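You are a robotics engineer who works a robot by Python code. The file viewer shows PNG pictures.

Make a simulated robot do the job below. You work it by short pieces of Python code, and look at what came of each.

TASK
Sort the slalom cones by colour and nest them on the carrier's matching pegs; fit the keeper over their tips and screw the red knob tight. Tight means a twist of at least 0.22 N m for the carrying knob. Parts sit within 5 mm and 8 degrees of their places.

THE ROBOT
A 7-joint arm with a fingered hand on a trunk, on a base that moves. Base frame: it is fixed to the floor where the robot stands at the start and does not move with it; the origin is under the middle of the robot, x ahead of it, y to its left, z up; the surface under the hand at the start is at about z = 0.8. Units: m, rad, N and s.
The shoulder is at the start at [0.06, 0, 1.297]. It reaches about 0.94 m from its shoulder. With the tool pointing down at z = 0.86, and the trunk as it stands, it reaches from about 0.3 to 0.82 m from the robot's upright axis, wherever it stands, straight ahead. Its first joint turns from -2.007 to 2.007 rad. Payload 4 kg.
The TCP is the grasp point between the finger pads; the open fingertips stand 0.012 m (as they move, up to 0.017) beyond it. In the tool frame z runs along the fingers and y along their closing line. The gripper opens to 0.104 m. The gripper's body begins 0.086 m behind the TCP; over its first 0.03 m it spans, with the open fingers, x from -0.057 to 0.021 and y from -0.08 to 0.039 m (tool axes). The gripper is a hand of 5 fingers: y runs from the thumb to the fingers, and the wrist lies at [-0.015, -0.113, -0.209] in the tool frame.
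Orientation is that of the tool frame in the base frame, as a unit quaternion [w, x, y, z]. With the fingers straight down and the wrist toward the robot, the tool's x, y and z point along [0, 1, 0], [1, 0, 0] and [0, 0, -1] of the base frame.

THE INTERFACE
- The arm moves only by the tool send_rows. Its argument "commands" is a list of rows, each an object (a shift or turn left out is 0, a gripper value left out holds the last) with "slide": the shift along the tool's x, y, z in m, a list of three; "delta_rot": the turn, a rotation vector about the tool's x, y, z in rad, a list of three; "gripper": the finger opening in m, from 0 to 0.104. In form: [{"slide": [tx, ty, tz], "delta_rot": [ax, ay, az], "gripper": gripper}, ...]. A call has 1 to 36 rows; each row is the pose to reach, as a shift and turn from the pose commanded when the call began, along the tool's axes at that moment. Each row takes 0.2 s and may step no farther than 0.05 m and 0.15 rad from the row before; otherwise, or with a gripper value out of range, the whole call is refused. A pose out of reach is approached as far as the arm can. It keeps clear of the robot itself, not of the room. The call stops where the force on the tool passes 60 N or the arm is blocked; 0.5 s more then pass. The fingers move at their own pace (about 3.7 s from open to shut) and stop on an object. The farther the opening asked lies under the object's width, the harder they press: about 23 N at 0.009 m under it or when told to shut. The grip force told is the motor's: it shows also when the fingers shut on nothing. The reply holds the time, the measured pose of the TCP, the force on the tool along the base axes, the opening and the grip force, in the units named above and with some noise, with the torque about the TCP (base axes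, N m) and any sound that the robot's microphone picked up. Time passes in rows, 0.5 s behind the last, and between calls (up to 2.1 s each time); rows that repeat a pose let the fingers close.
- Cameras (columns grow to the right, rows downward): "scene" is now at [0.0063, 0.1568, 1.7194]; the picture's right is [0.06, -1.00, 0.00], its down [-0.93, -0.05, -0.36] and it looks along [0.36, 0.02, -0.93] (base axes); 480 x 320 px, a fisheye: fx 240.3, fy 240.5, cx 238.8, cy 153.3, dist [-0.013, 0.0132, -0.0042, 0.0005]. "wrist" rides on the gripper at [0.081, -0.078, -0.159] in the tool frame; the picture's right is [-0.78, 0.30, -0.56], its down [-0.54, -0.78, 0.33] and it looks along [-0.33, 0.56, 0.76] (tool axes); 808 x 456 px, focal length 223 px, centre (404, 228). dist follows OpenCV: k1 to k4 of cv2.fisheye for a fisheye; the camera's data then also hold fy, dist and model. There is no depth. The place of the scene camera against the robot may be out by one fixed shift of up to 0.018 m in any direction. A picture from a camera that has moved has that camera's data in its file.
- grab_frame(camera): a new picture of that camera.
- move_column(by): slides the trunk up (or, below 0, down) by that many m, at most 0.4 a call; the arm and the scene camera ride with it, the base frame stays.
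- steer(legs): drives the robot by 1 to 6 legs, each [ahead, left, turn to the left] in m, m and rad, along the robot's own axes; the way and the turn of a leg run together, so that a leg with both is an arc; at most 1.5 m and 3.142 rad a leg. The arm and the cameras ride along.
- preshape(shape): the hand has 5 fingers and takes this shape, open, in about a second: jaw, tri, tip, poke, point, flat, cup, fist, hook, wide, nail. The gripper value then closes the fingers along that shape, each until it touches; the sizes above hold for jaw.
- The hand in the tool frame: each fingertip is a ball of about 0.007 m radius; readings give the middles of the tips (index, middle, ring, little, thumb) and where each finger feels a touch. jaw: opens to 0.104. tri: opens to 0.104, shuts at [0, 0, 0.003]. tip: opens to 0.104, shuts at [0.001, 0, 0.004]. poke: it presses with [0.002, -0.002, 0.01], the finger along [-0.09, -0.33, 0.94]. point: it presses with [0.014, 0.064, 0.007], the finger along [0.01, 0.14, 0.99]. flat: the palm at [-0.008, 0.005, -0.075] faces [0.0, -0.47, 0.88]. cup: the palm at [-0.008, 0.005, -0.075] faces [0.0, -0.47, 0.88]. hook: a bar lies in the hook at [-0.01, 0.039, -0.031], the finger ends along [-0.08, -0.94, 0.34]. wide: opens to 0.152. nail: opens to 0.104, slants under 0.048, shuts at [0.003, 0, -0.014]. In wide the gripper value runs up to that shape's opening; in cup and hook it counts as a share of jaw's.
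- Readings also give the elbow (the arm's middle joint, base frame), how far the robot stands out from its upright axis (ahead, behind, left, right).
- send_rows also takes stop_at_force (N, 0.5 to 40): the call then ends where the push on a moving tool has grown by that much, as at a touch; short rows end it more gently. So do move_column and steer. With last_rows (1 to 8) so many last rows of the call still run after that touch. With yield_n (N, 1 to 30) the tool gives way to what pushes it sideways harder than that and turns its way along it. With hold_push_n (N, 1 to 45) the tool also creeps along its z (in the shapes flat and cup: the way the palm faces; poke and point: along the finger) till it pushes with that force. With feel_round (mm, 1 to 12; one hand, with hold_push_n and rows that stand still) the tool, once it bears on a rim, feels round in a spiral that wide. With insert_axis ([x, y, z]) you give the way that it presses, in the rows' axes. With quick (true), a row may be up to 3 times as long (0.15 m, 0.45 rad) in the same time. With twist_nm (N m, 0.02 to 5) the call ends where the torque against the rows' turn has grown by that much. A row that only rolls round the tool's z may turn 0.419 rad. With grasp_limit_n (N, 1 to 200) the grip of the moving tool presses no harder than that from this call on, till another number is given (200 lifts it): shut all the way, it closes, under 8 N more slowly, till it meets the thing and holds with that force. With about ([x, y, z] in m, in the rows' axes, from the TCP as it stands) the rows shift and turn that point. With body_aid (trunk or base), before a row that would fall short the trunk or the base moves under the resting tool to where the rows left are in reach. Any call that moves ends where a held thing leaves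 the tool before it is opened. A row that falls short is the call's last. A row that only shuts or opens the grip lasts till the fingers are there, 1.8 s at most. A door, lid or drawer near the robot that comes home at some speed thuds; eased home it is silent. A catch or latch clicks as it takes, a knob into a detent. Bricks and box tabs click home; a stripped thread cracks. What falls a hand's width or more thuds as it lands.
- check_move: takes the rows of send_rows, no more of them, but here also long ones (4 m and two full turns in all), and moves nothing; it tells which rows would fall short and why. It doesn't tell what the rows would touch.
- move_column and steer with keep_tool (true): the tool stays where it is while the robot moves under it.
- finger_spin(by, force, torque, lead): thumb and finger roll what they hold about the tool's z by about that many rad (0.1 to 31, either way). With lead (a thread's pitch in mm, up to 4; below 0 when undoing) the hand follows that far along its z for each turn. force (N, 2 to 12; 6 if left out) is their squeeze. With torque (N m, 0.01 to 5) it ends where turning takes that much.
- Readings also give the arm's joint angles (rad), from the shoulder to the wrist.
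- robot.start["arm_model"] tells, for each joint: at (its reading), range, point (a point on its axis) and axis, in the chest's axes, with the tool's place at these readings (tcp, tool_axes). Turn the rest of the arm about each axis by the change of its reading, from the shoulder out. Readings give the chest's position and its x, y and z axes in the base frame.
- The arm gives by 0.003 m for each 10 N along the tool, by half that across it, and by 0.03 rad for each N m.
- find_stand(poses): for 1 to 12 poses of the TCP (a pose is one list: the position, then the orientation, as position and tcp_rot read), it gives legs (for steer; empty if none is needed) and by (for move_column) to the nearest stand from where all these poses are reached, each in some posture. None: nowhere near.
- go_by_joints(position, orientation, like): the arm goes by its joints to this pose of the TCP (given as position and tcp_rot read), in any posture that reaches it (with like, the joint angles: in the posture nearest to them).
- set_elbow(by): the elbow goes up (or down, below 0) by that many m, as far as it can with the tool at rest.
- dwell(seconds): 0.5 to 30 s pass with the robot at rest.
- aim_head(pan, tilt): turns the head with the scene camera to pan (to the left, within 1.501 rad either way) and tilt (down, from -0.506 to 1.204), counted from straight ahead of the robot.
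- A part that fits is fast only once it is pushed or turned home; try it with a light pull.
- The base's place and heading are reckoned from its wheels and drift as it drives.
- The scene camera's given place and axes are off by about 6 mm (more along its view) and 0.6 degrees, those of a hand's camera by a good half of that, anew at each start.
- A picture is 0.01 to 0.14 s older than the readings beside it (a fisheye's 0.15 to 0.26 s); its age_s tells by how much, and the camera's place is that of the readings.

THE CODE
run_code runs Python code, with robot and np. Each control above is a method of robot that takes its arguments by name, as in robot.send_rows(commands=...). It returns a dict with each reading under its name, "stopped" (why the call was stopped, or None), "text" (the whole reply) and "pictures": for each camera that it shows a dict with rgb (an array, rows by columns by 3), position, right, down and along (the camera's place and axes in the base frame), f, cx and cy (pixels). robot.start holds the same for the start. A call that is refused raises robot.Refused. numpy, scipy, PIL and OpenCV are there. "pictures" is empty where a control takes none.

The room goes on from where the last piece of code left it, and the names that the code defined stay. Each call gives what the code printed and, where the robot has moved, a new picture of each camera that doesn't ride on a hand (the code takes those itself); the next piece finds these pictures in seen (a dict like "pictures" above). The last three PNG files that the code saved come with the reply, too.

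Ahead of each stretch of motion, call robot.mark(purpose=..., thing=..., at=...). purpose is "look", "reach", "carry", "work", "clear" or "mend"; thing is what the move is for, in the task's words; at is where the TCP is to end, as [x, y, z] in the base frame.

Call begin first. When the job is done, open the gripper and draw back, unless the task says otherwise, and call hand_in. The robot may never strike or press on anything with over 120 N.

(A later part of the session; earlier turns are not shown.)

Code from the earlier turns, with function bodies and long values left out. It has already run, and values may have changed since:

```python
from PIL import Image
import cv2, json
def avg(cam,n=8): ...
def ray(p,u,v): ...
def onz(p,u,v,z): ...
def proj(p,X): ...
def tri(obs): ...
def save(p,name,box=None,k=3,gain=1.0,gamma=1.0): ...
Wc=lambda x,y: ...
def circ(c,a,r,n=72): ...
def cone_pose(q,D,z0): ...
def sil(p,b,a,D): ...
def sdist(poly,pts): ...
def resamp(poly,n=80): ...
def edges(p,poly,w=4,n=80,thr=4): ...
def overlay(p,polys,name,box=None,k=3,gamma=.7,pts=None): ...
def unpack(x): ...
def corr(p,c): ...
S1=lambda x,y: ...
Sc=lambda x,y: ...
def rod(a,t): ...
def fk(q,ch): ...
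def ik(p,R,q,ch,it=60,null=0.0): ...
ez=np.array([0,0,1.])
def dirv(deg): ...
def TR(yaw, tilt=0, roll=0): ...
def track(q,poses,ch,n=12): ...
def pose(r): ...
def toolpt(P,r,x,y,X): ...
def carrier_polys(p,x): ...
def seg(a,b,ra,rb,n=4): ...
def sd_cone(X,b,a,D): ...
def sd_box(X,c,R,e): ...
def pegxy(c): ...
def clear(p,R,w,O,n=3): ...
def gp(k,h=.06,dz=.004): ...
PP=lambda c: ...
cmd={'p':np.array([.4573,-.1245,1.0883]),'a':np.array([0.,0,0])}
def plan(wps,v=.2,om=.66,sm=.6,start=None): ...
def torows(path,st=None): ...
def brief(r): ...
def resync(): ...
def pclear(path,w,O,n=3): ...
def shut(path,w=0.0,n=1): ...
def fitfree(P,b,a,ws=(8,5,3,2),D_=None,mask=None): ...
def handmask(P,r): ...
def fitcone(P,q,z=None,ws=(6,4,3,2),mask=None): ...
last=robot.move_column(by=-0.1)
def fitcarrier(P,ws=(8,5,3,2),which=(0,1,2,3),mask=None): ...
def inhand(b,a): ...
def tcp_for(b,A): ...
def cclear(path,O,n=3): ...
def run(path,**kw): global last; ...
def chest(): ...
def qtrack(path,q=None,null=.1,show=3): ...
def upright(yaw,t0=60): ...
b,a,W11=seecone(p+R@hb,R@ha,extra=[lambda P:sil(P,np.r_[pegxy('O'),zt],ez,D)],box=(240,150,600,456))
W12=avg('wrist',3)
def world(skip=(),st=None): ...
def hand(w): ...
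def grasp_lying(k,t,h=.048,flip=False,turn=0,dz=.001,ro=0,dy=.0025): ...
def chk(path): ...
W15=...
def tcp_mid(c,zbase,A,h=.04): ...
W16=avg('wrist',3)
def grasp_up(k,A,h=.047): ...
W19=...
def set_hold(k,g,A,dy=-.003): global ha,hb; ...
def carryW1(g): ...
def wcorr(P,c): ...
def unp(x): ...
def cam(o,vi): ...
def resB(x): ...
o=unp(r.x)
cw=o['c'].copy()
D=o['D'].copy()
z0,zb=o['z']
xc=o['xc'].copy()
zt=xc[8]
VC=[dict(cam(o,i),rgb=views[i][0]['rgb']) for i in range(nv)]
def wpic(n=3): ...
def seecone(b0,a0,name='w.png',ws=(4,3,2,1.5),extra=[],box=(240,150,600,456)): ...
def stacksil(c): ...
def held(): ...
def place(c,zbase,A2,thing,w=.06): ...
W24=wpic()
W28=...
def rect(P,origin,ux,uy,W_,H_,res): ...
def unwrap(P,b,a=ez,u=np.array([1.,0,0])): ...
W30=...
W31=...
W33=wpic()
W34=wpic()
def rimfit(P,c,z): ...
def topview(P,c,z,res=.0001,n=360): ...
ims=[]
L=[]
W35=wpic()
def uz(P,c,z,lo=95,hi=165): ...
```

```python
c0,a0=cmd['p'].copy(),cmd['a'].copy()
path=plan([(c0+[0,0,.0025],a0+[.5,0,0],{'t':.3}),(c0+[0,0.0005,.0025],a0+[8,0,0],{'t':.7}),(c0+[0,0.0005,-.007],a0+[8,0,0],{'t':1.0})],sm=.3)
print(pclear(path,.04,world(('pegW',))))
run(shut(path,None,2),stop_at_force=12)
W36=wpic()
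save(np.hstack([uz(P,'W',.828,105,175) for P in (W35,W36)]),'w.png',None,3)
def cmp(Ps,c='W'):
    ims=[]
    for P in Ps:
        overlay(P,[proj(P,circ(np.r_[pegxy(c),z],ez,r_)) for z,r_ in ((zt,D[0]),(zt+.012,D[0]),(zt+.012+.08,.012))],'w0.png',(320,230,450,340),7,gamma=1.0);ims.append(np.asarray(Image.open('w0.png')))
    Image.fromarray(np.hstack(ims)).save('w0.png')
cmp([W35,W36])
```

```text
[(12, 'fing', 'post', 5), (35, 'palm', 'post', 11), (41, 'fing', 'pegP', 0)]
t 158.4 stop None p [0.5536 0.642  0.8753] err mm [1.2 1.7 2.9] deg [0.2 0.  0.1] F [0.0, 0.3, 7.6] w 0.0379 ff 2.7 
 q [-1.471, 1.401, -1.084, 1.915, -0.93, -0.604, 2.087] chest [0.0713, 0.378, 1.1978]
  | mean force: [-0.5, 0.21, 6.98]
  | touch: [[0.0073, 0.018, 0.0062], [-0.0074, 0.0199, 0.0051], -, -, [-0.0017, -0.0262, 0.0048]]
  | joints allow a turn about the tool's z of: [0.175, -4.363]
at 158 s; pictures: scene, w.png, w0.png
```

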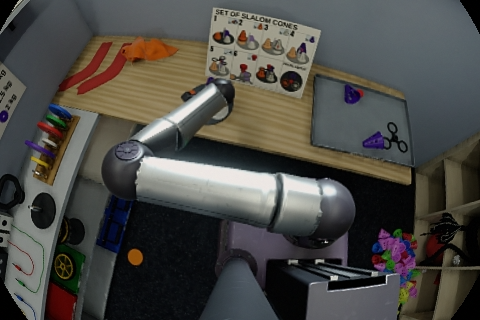

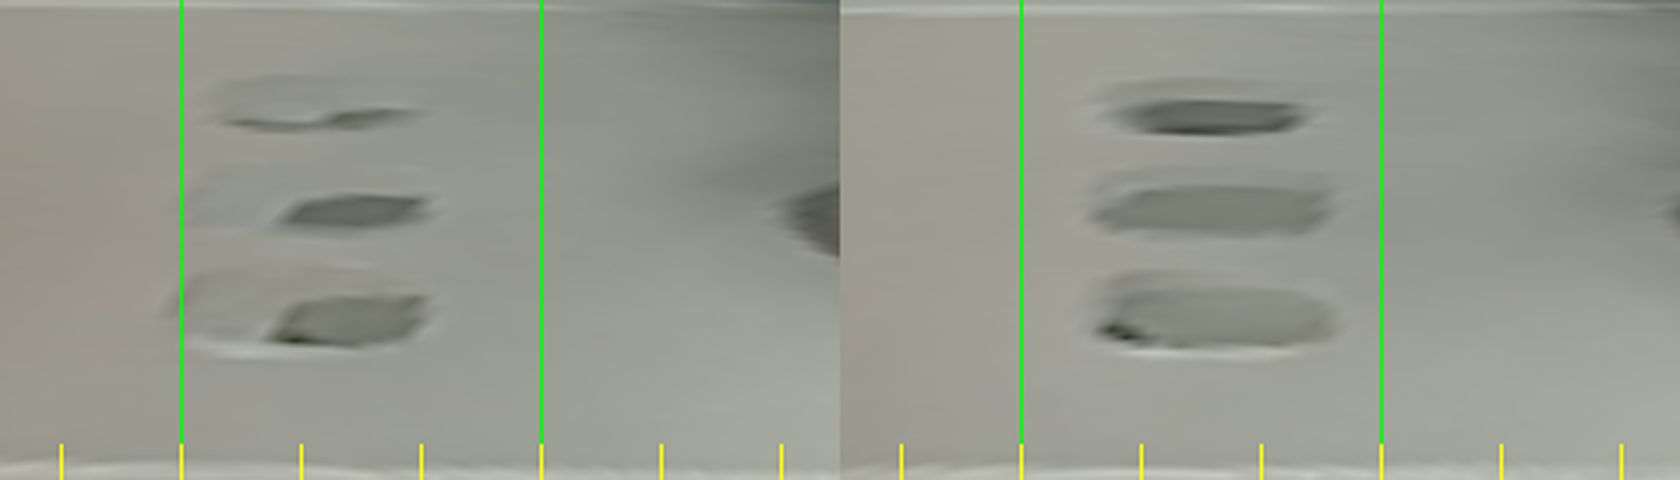

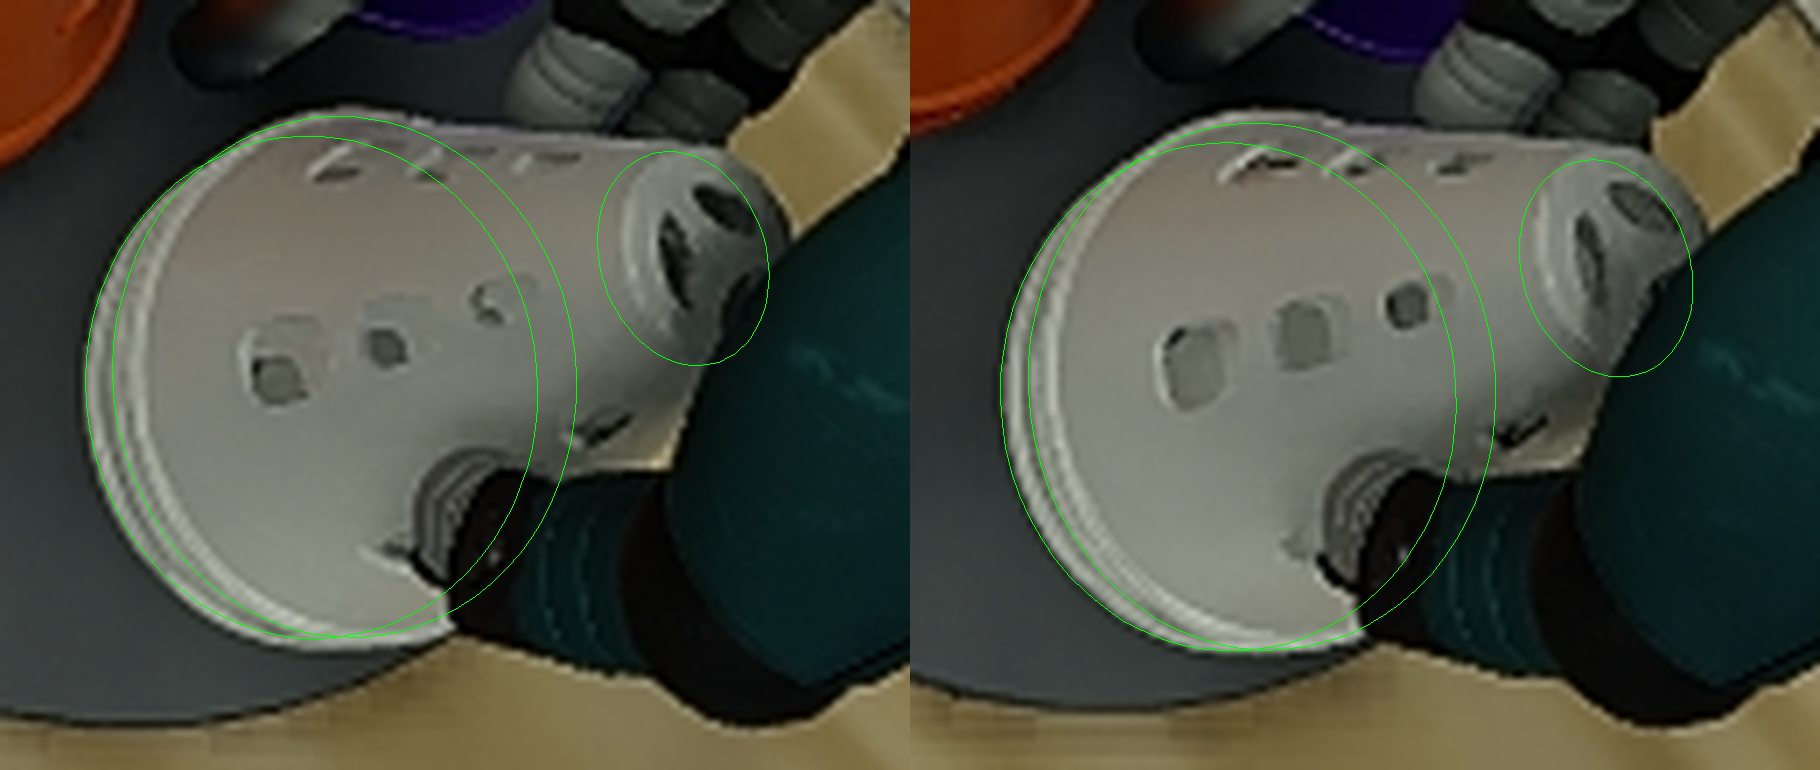

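```python
c0,a0=cmd['p'].copy(),cmd['a'].copy()
path=plan([(c0+[-.0005,-.0008,-.001],a0+[9,0,0],{'t':.9})],sm=.3)
print(pclear(path,.04,world(('pegW',))),pclear(path,.048,world(('pegW',))))
run(path)
robot.mark(purpose='clear',thing='white slalom cone',at=[*pegxy('W'),0.96])
run(shut([],.049))
W37=wpic()
save(np.hstack([uz(P,'W',.828,110,180) for P in (W36,W37)]),'w.png',None,3)
cmp([W34,W37]);rimfit(W37,'W',.824)
save(np.vstack([np.hstack([topview(P,c,z) for P in (W31,W34,W36,W37)]) for c,z in (('W',.902),('O',.902))]),'s.png',None,1)
```

```text
[(6, 'fing', 'post', 5), (35, 'palm', 'post', 4)] [(6, 'fing', 'post', 4), (35, 'fing', 'pegP', 0), (35, 'palm', 'post', 4)]
t 160.0 stop None p [0.5518 0.641  0.8759] err mm [-1.3 -0.2  1.6] deg [-0.  -0.2 -0. ] F [0.1, -0.1, 7.5] w 0.0386 ff 2.6 
 q [-1.457, 1.445, -1.119, 1.927, -0.841, -0.749, 1.901] chest [0.0715, 0.378, 1.1978]
  | touch: [[0.0081, 0.0193, 0.0057], [-0.007, 0.019, 0.0063], -, -, [0.0008, -0.0266, 0.0048]]
  | joints allow a turn about the tool's z of: [0.349, -4.189]
t 161.8 stop None p [0.5521 0.6409 0.8761] err mm [ 0.3 -0.1  0.2] deg [-0.1 -0.2 -0. ] F [-0.4, 0.5, 0.2] w 0.0488 ff 0.1 
 q [-1.457, 1.442, -1.119, 1.929, -0.843, -0.747, 1.899] chest [0.0725, 0.3767, 1.198]
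  | mean force: [0.0, 0.07, 0.6]
  | joints allow a turn about the tool's z of: [0.349, -4.363]
W [0.5474 0.6414 0.8302] [-0.0399  0.0329  0.9987] 0.31
at 162 s; pictures: scene, w.png, w0.png, s.png
```

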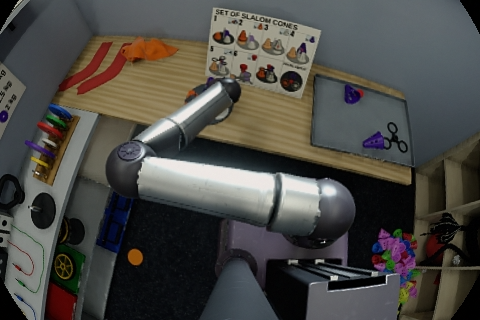

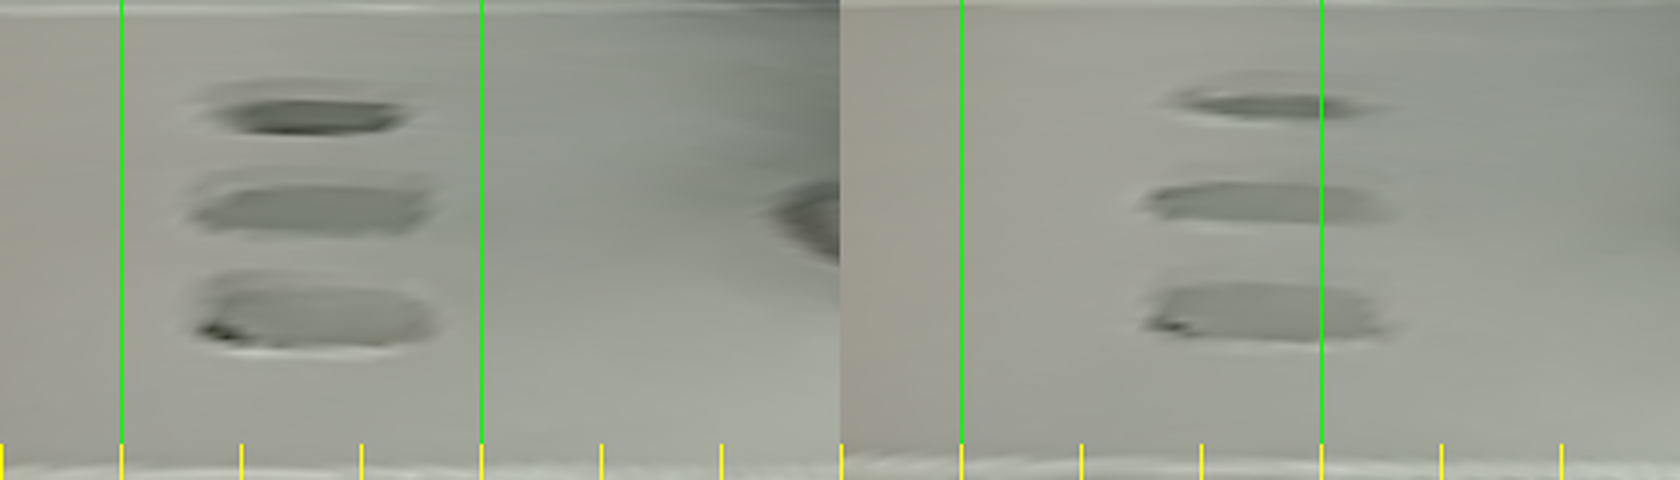

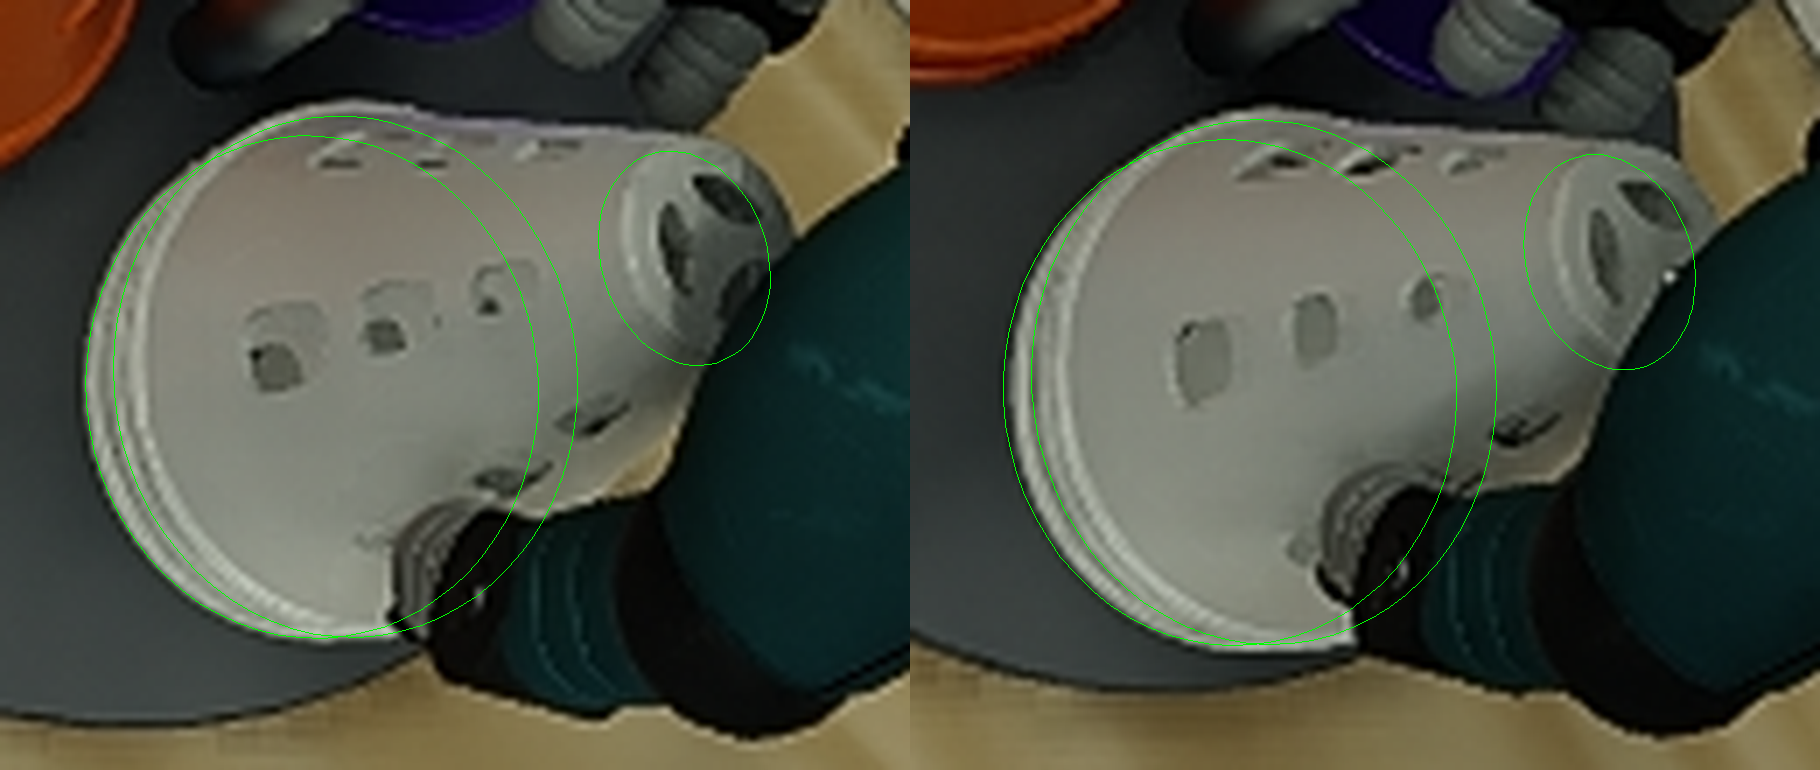

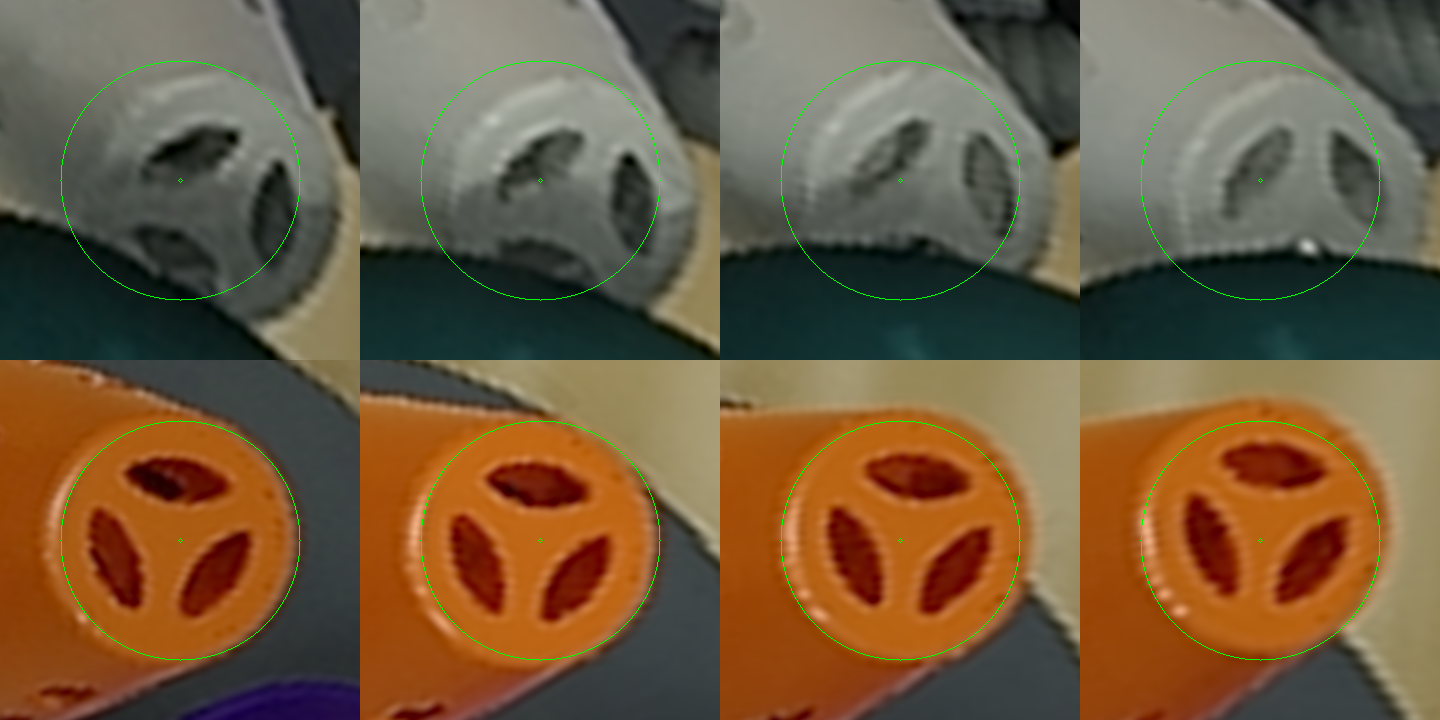

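```python
ims=[]
for P,n in ((wcorr(W12,cw),2),(wcorr(W16,cw),3)):
    overlay(P,[proj(P,circ(np.r_[pegxy('O'),zt+i*.006],ez,D[0])) for i in range(n)]+[proj(P,circ(np.r_[pegxy('O'),zt+(n-1)*.006+.08],ez,.012)),proj(P,circ(np.r_[xc[:2],zt],ez,.1)),proj(P,circ(np.r_[xc[:2],.921],ez,.004))],'w0.png',(350,195,510,375),6,gamma=.7);ims.append(np.asarray(Image.open('w0.png')))
Image.fromarray(np.hstack(ims)).save('w0.png')
save(np.vstack([unwrap(wcorr(W11,cw),np.r_[pegxy('O'),zt]),unwrap(wcorr(W15,cw),np.r_[pegxy('O'),zt+.0065]),unwrap(wcorr(W16,cw),np.r_[pegxy('O'),zt+.013]),unwrap(wcorr(W19,cw),np.r_[pegxy('O'),zt+.013]),unwrap(W30,np.r_[pegxy('O'),zt+.013]),unwrap(W37,np.r_[pegxy('O'),zt+.013])]),'w.png',None,1)
save(W37,'s.png',(180,100,480,380),5,gamma=.8)
```

```text
at 162 s; pictures: w0.png, w.png, s.png
```

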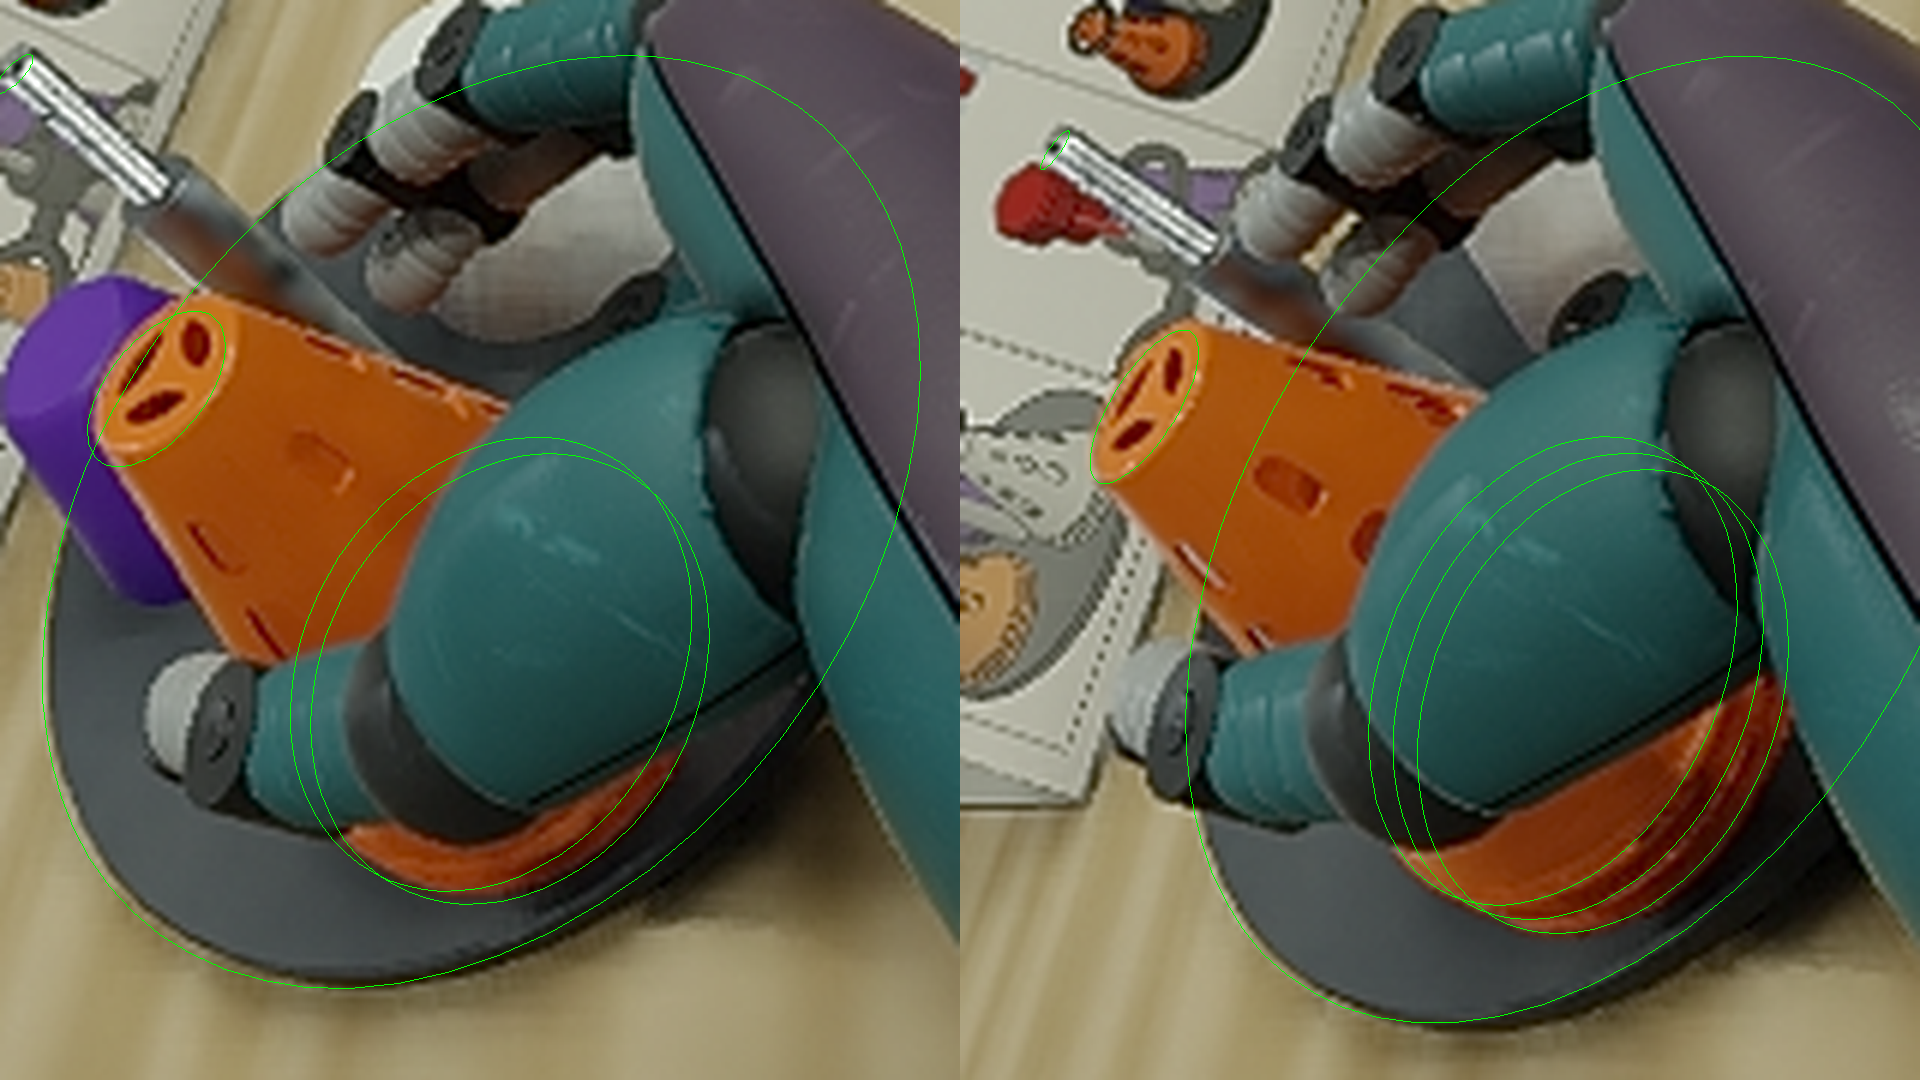

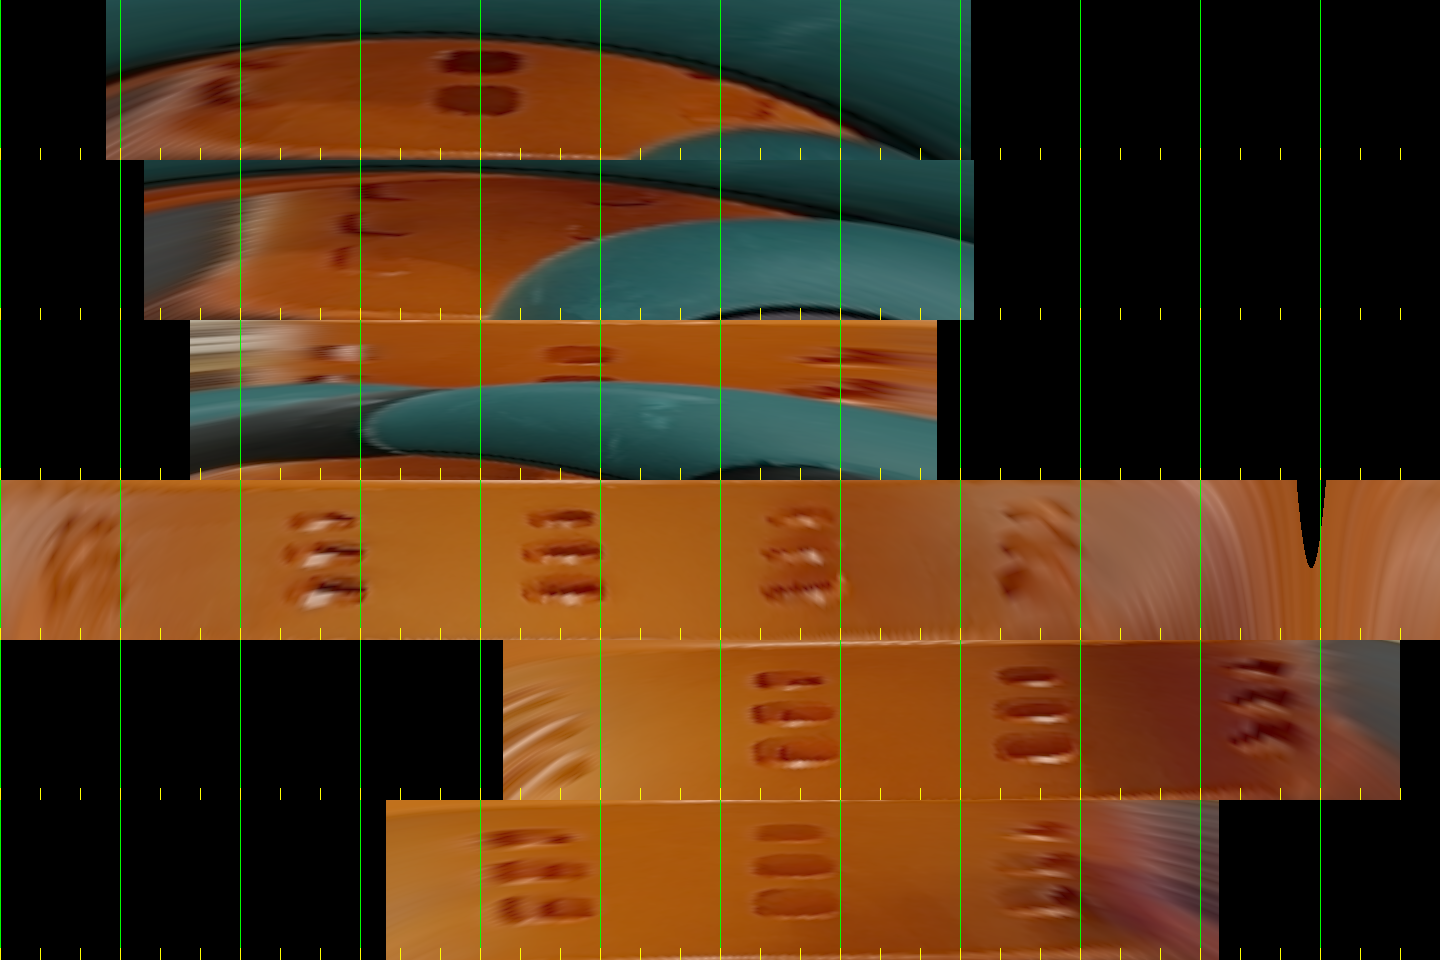

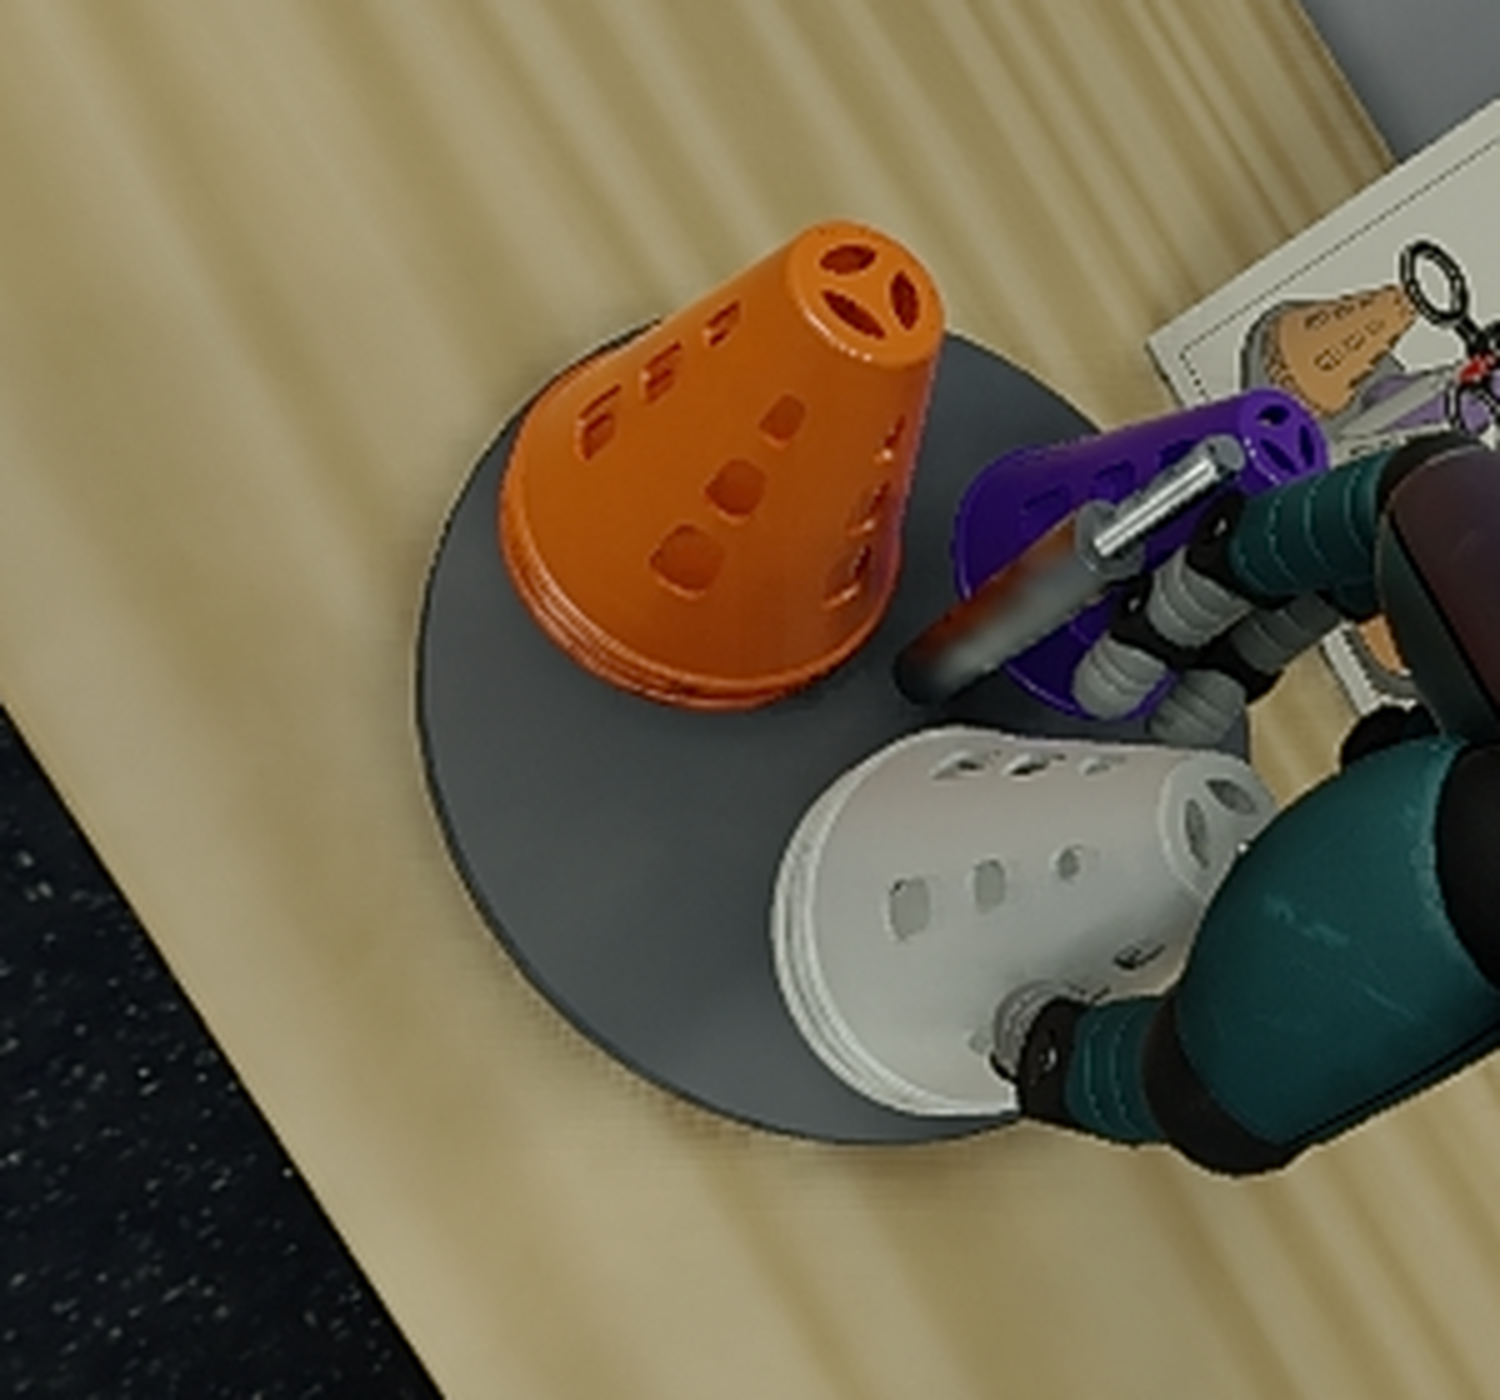

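```python
robot.mark(purpose='work',thing='white slalom cone',at=(cmd['p']-[0,0,.005]).tolist())
run(shut([],0.0,1),grasp_limit_n=14)
last=robot.send_rows(commands=[{}]*8,hold_push_n=25);resync();brief(last)
W38=wpic()
run(shut(plan([(cmd['p']+[0,0,.007],cmd['a'],{'t':.3,'g':.05})],sm=.2),.05))
W39=wpic()
save(np.hstack([uz(P,'W',.828,115,175) for P in (W37,W38,W39)]),'w.png',None,2.5)
cmp([W38,W39])
save(np.vstack([np.hstack([topview(P,c,z) for P in (W37,W38,W39)]) for c,z in (('W',.902),('O',.902))]),'s.png',None,1)
```

```text
t 163.2 stop None p [0.5519 0.6408 0.8762] err mm [-0.2 -0.1  0.1] deg [-0.2 -0.1 -0.1] F [-0.7, 0.3, 0.5] w 0.0381 ff 14.6 
 q [-1.457, 1.442, -1.119, 1.929, -0.845, -0.747, 1.899] chest [0.0724, 0.3767, 1.198]
  | mean force: [-0.41, -0.27, 0.5]
  | touch: [[0.0079, 0.0195, 0.0055], [-0.007, 0.0213, 0.0046], -, -, [-0.0016, -0.0237, 0.004]]
  | joints allow a turn about the tool's z of: [0.349, -4.363]
t 165.1 stop None p [0.5532 0.6421 0.8734] err mm [0. 0. 0.] deg [-0.  0.  0.] F [-3.0, -1.1, 24.2] w 0.0406 ff 14.1 
 q [-1.45, 1.445, -1.108, 1.918, -0.833, -0.737, 1.895] chest [0.0711, 0.3763, 1.1982]
  | mean force: [-2.0, -0.42, 19.6]
  | touch: [[0.0074, 0.0183, 0.0053], [-0.0061, 0.0218, 0.0061], -, -, [-0.001, -0.025, 0.0038]]
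  | joints allow a turn about the tool's z of: [0.349, -3.84]
t 166.5 stop None p [0.5516 0.6415 0.8687] err mm [ -1.6  -0.6 -11.7] deg [-0.2  0.3  0.2] F [-0.1, -0.8, 0.1] w 0.0495 ff 0.0 
 q [-1.452, 1.449, -1.103, 1.925, -0.822, -0.74, 1.881] chest [0.0729, 0.3771, 1.198]
  | joints allow a turn about the tool's z of: [0.349, -4.014]
at 166 s; pictures: scene, w.png, w0.png, s.png
```

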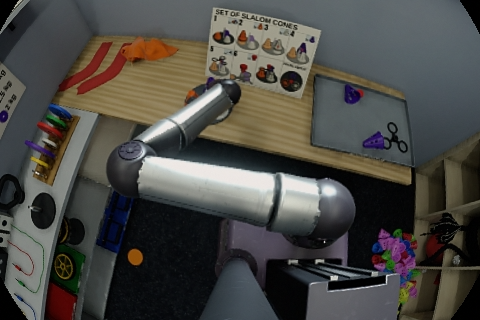

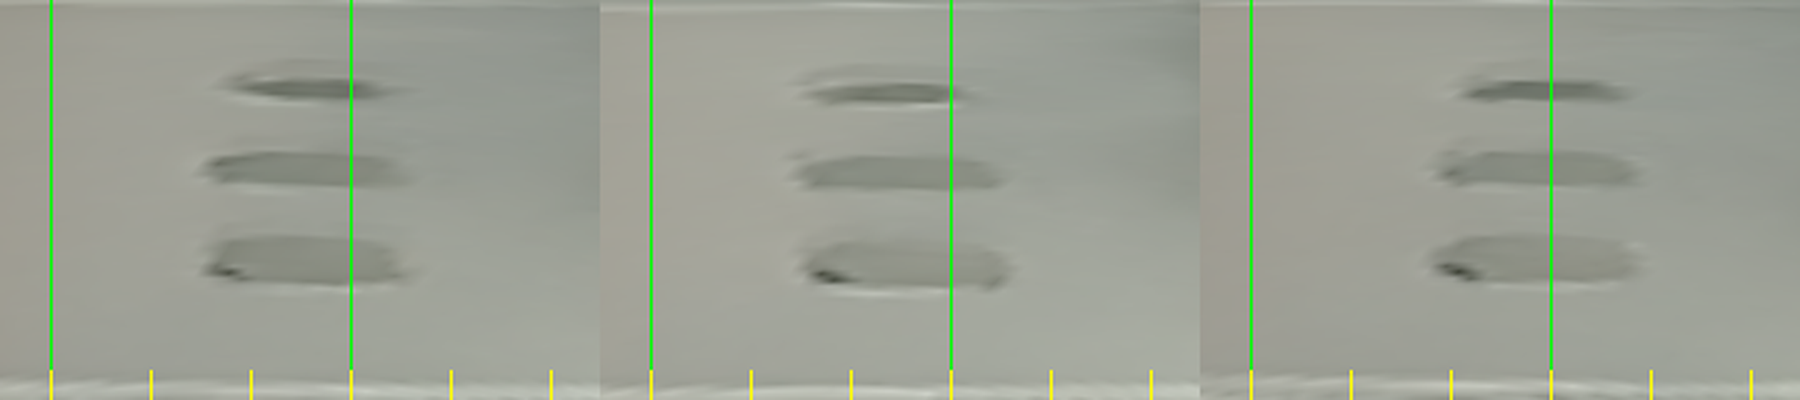

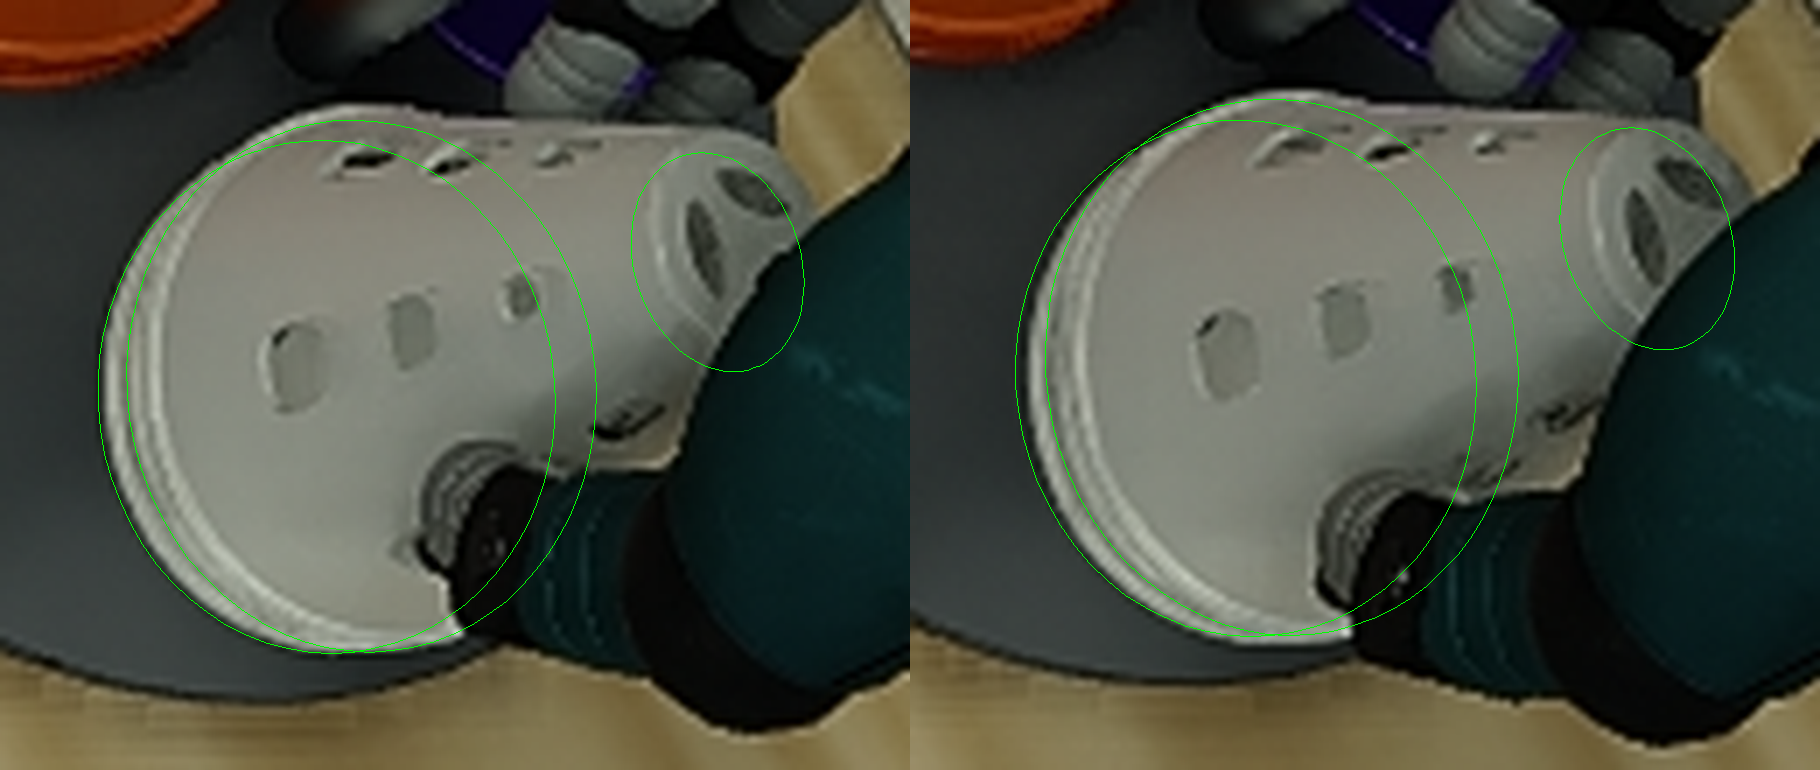

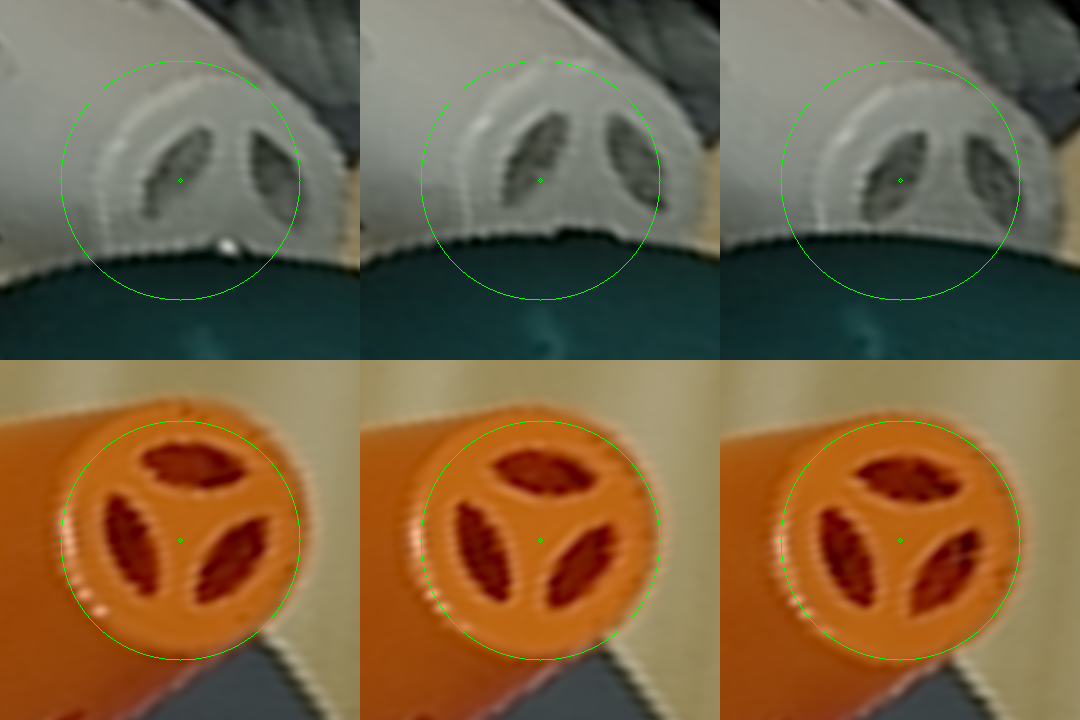

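```python
robot.mark(purpose='mend',thing='white slalom cone',at=(cmd['p']-[0,0,.003]).tolist())
c0,a0=cmd['p'].copy(),cmd['a'].copy()
path=shut([],0.0,2)+plan([(c0+[0,0,-.001],a0,{'t':.2}),(c0+[.0003,0,-.0055],a0+[-9.5,0,0],{'t':1.0})],sm=.3)
run(shut(path,None,2),grasp_limit_n=3)
W40=wpic()
save(np.hstack([uz(P,'W',.828,115,175) for P in (W36,W39,W40)]),'w.png',None,2.5)
cmp([W39,W40])
save(np.vstack([np.hstack([topview(P,c,z) for P in (W34,W36,W39,W40)]) for c,z in (('W',.902),('O',.902),('P',.89))]),'s.png',None,1)
```

```text
t 169.5 stop None p [0.5525 0.6405 0.8661] err mm [ 0.6 -1.   2.9] deg [0.2 0.6 0.3] F [-1.4, 0.5, 5.4] w 0.046 ff 3.4 
 q [-1.459, 1.407, -1.058, 1.906, -0.902, -0.585, 2.066] chest [0.0721, 0.3771, 1.1976]
  | mean force: [-1.61, -0.06, 5.26]
  | touch: [[0.0062, 0.023, 0.0047], [-0.0074, 0.0242, 0.0047], -, -, [-0.0009, -0.0275, 0.0048]]
  | joints allow a turn about the tool's z of: [0.349, -4.014]
at 170 s; pictures: scene, w.png, w0.png, s.png
```

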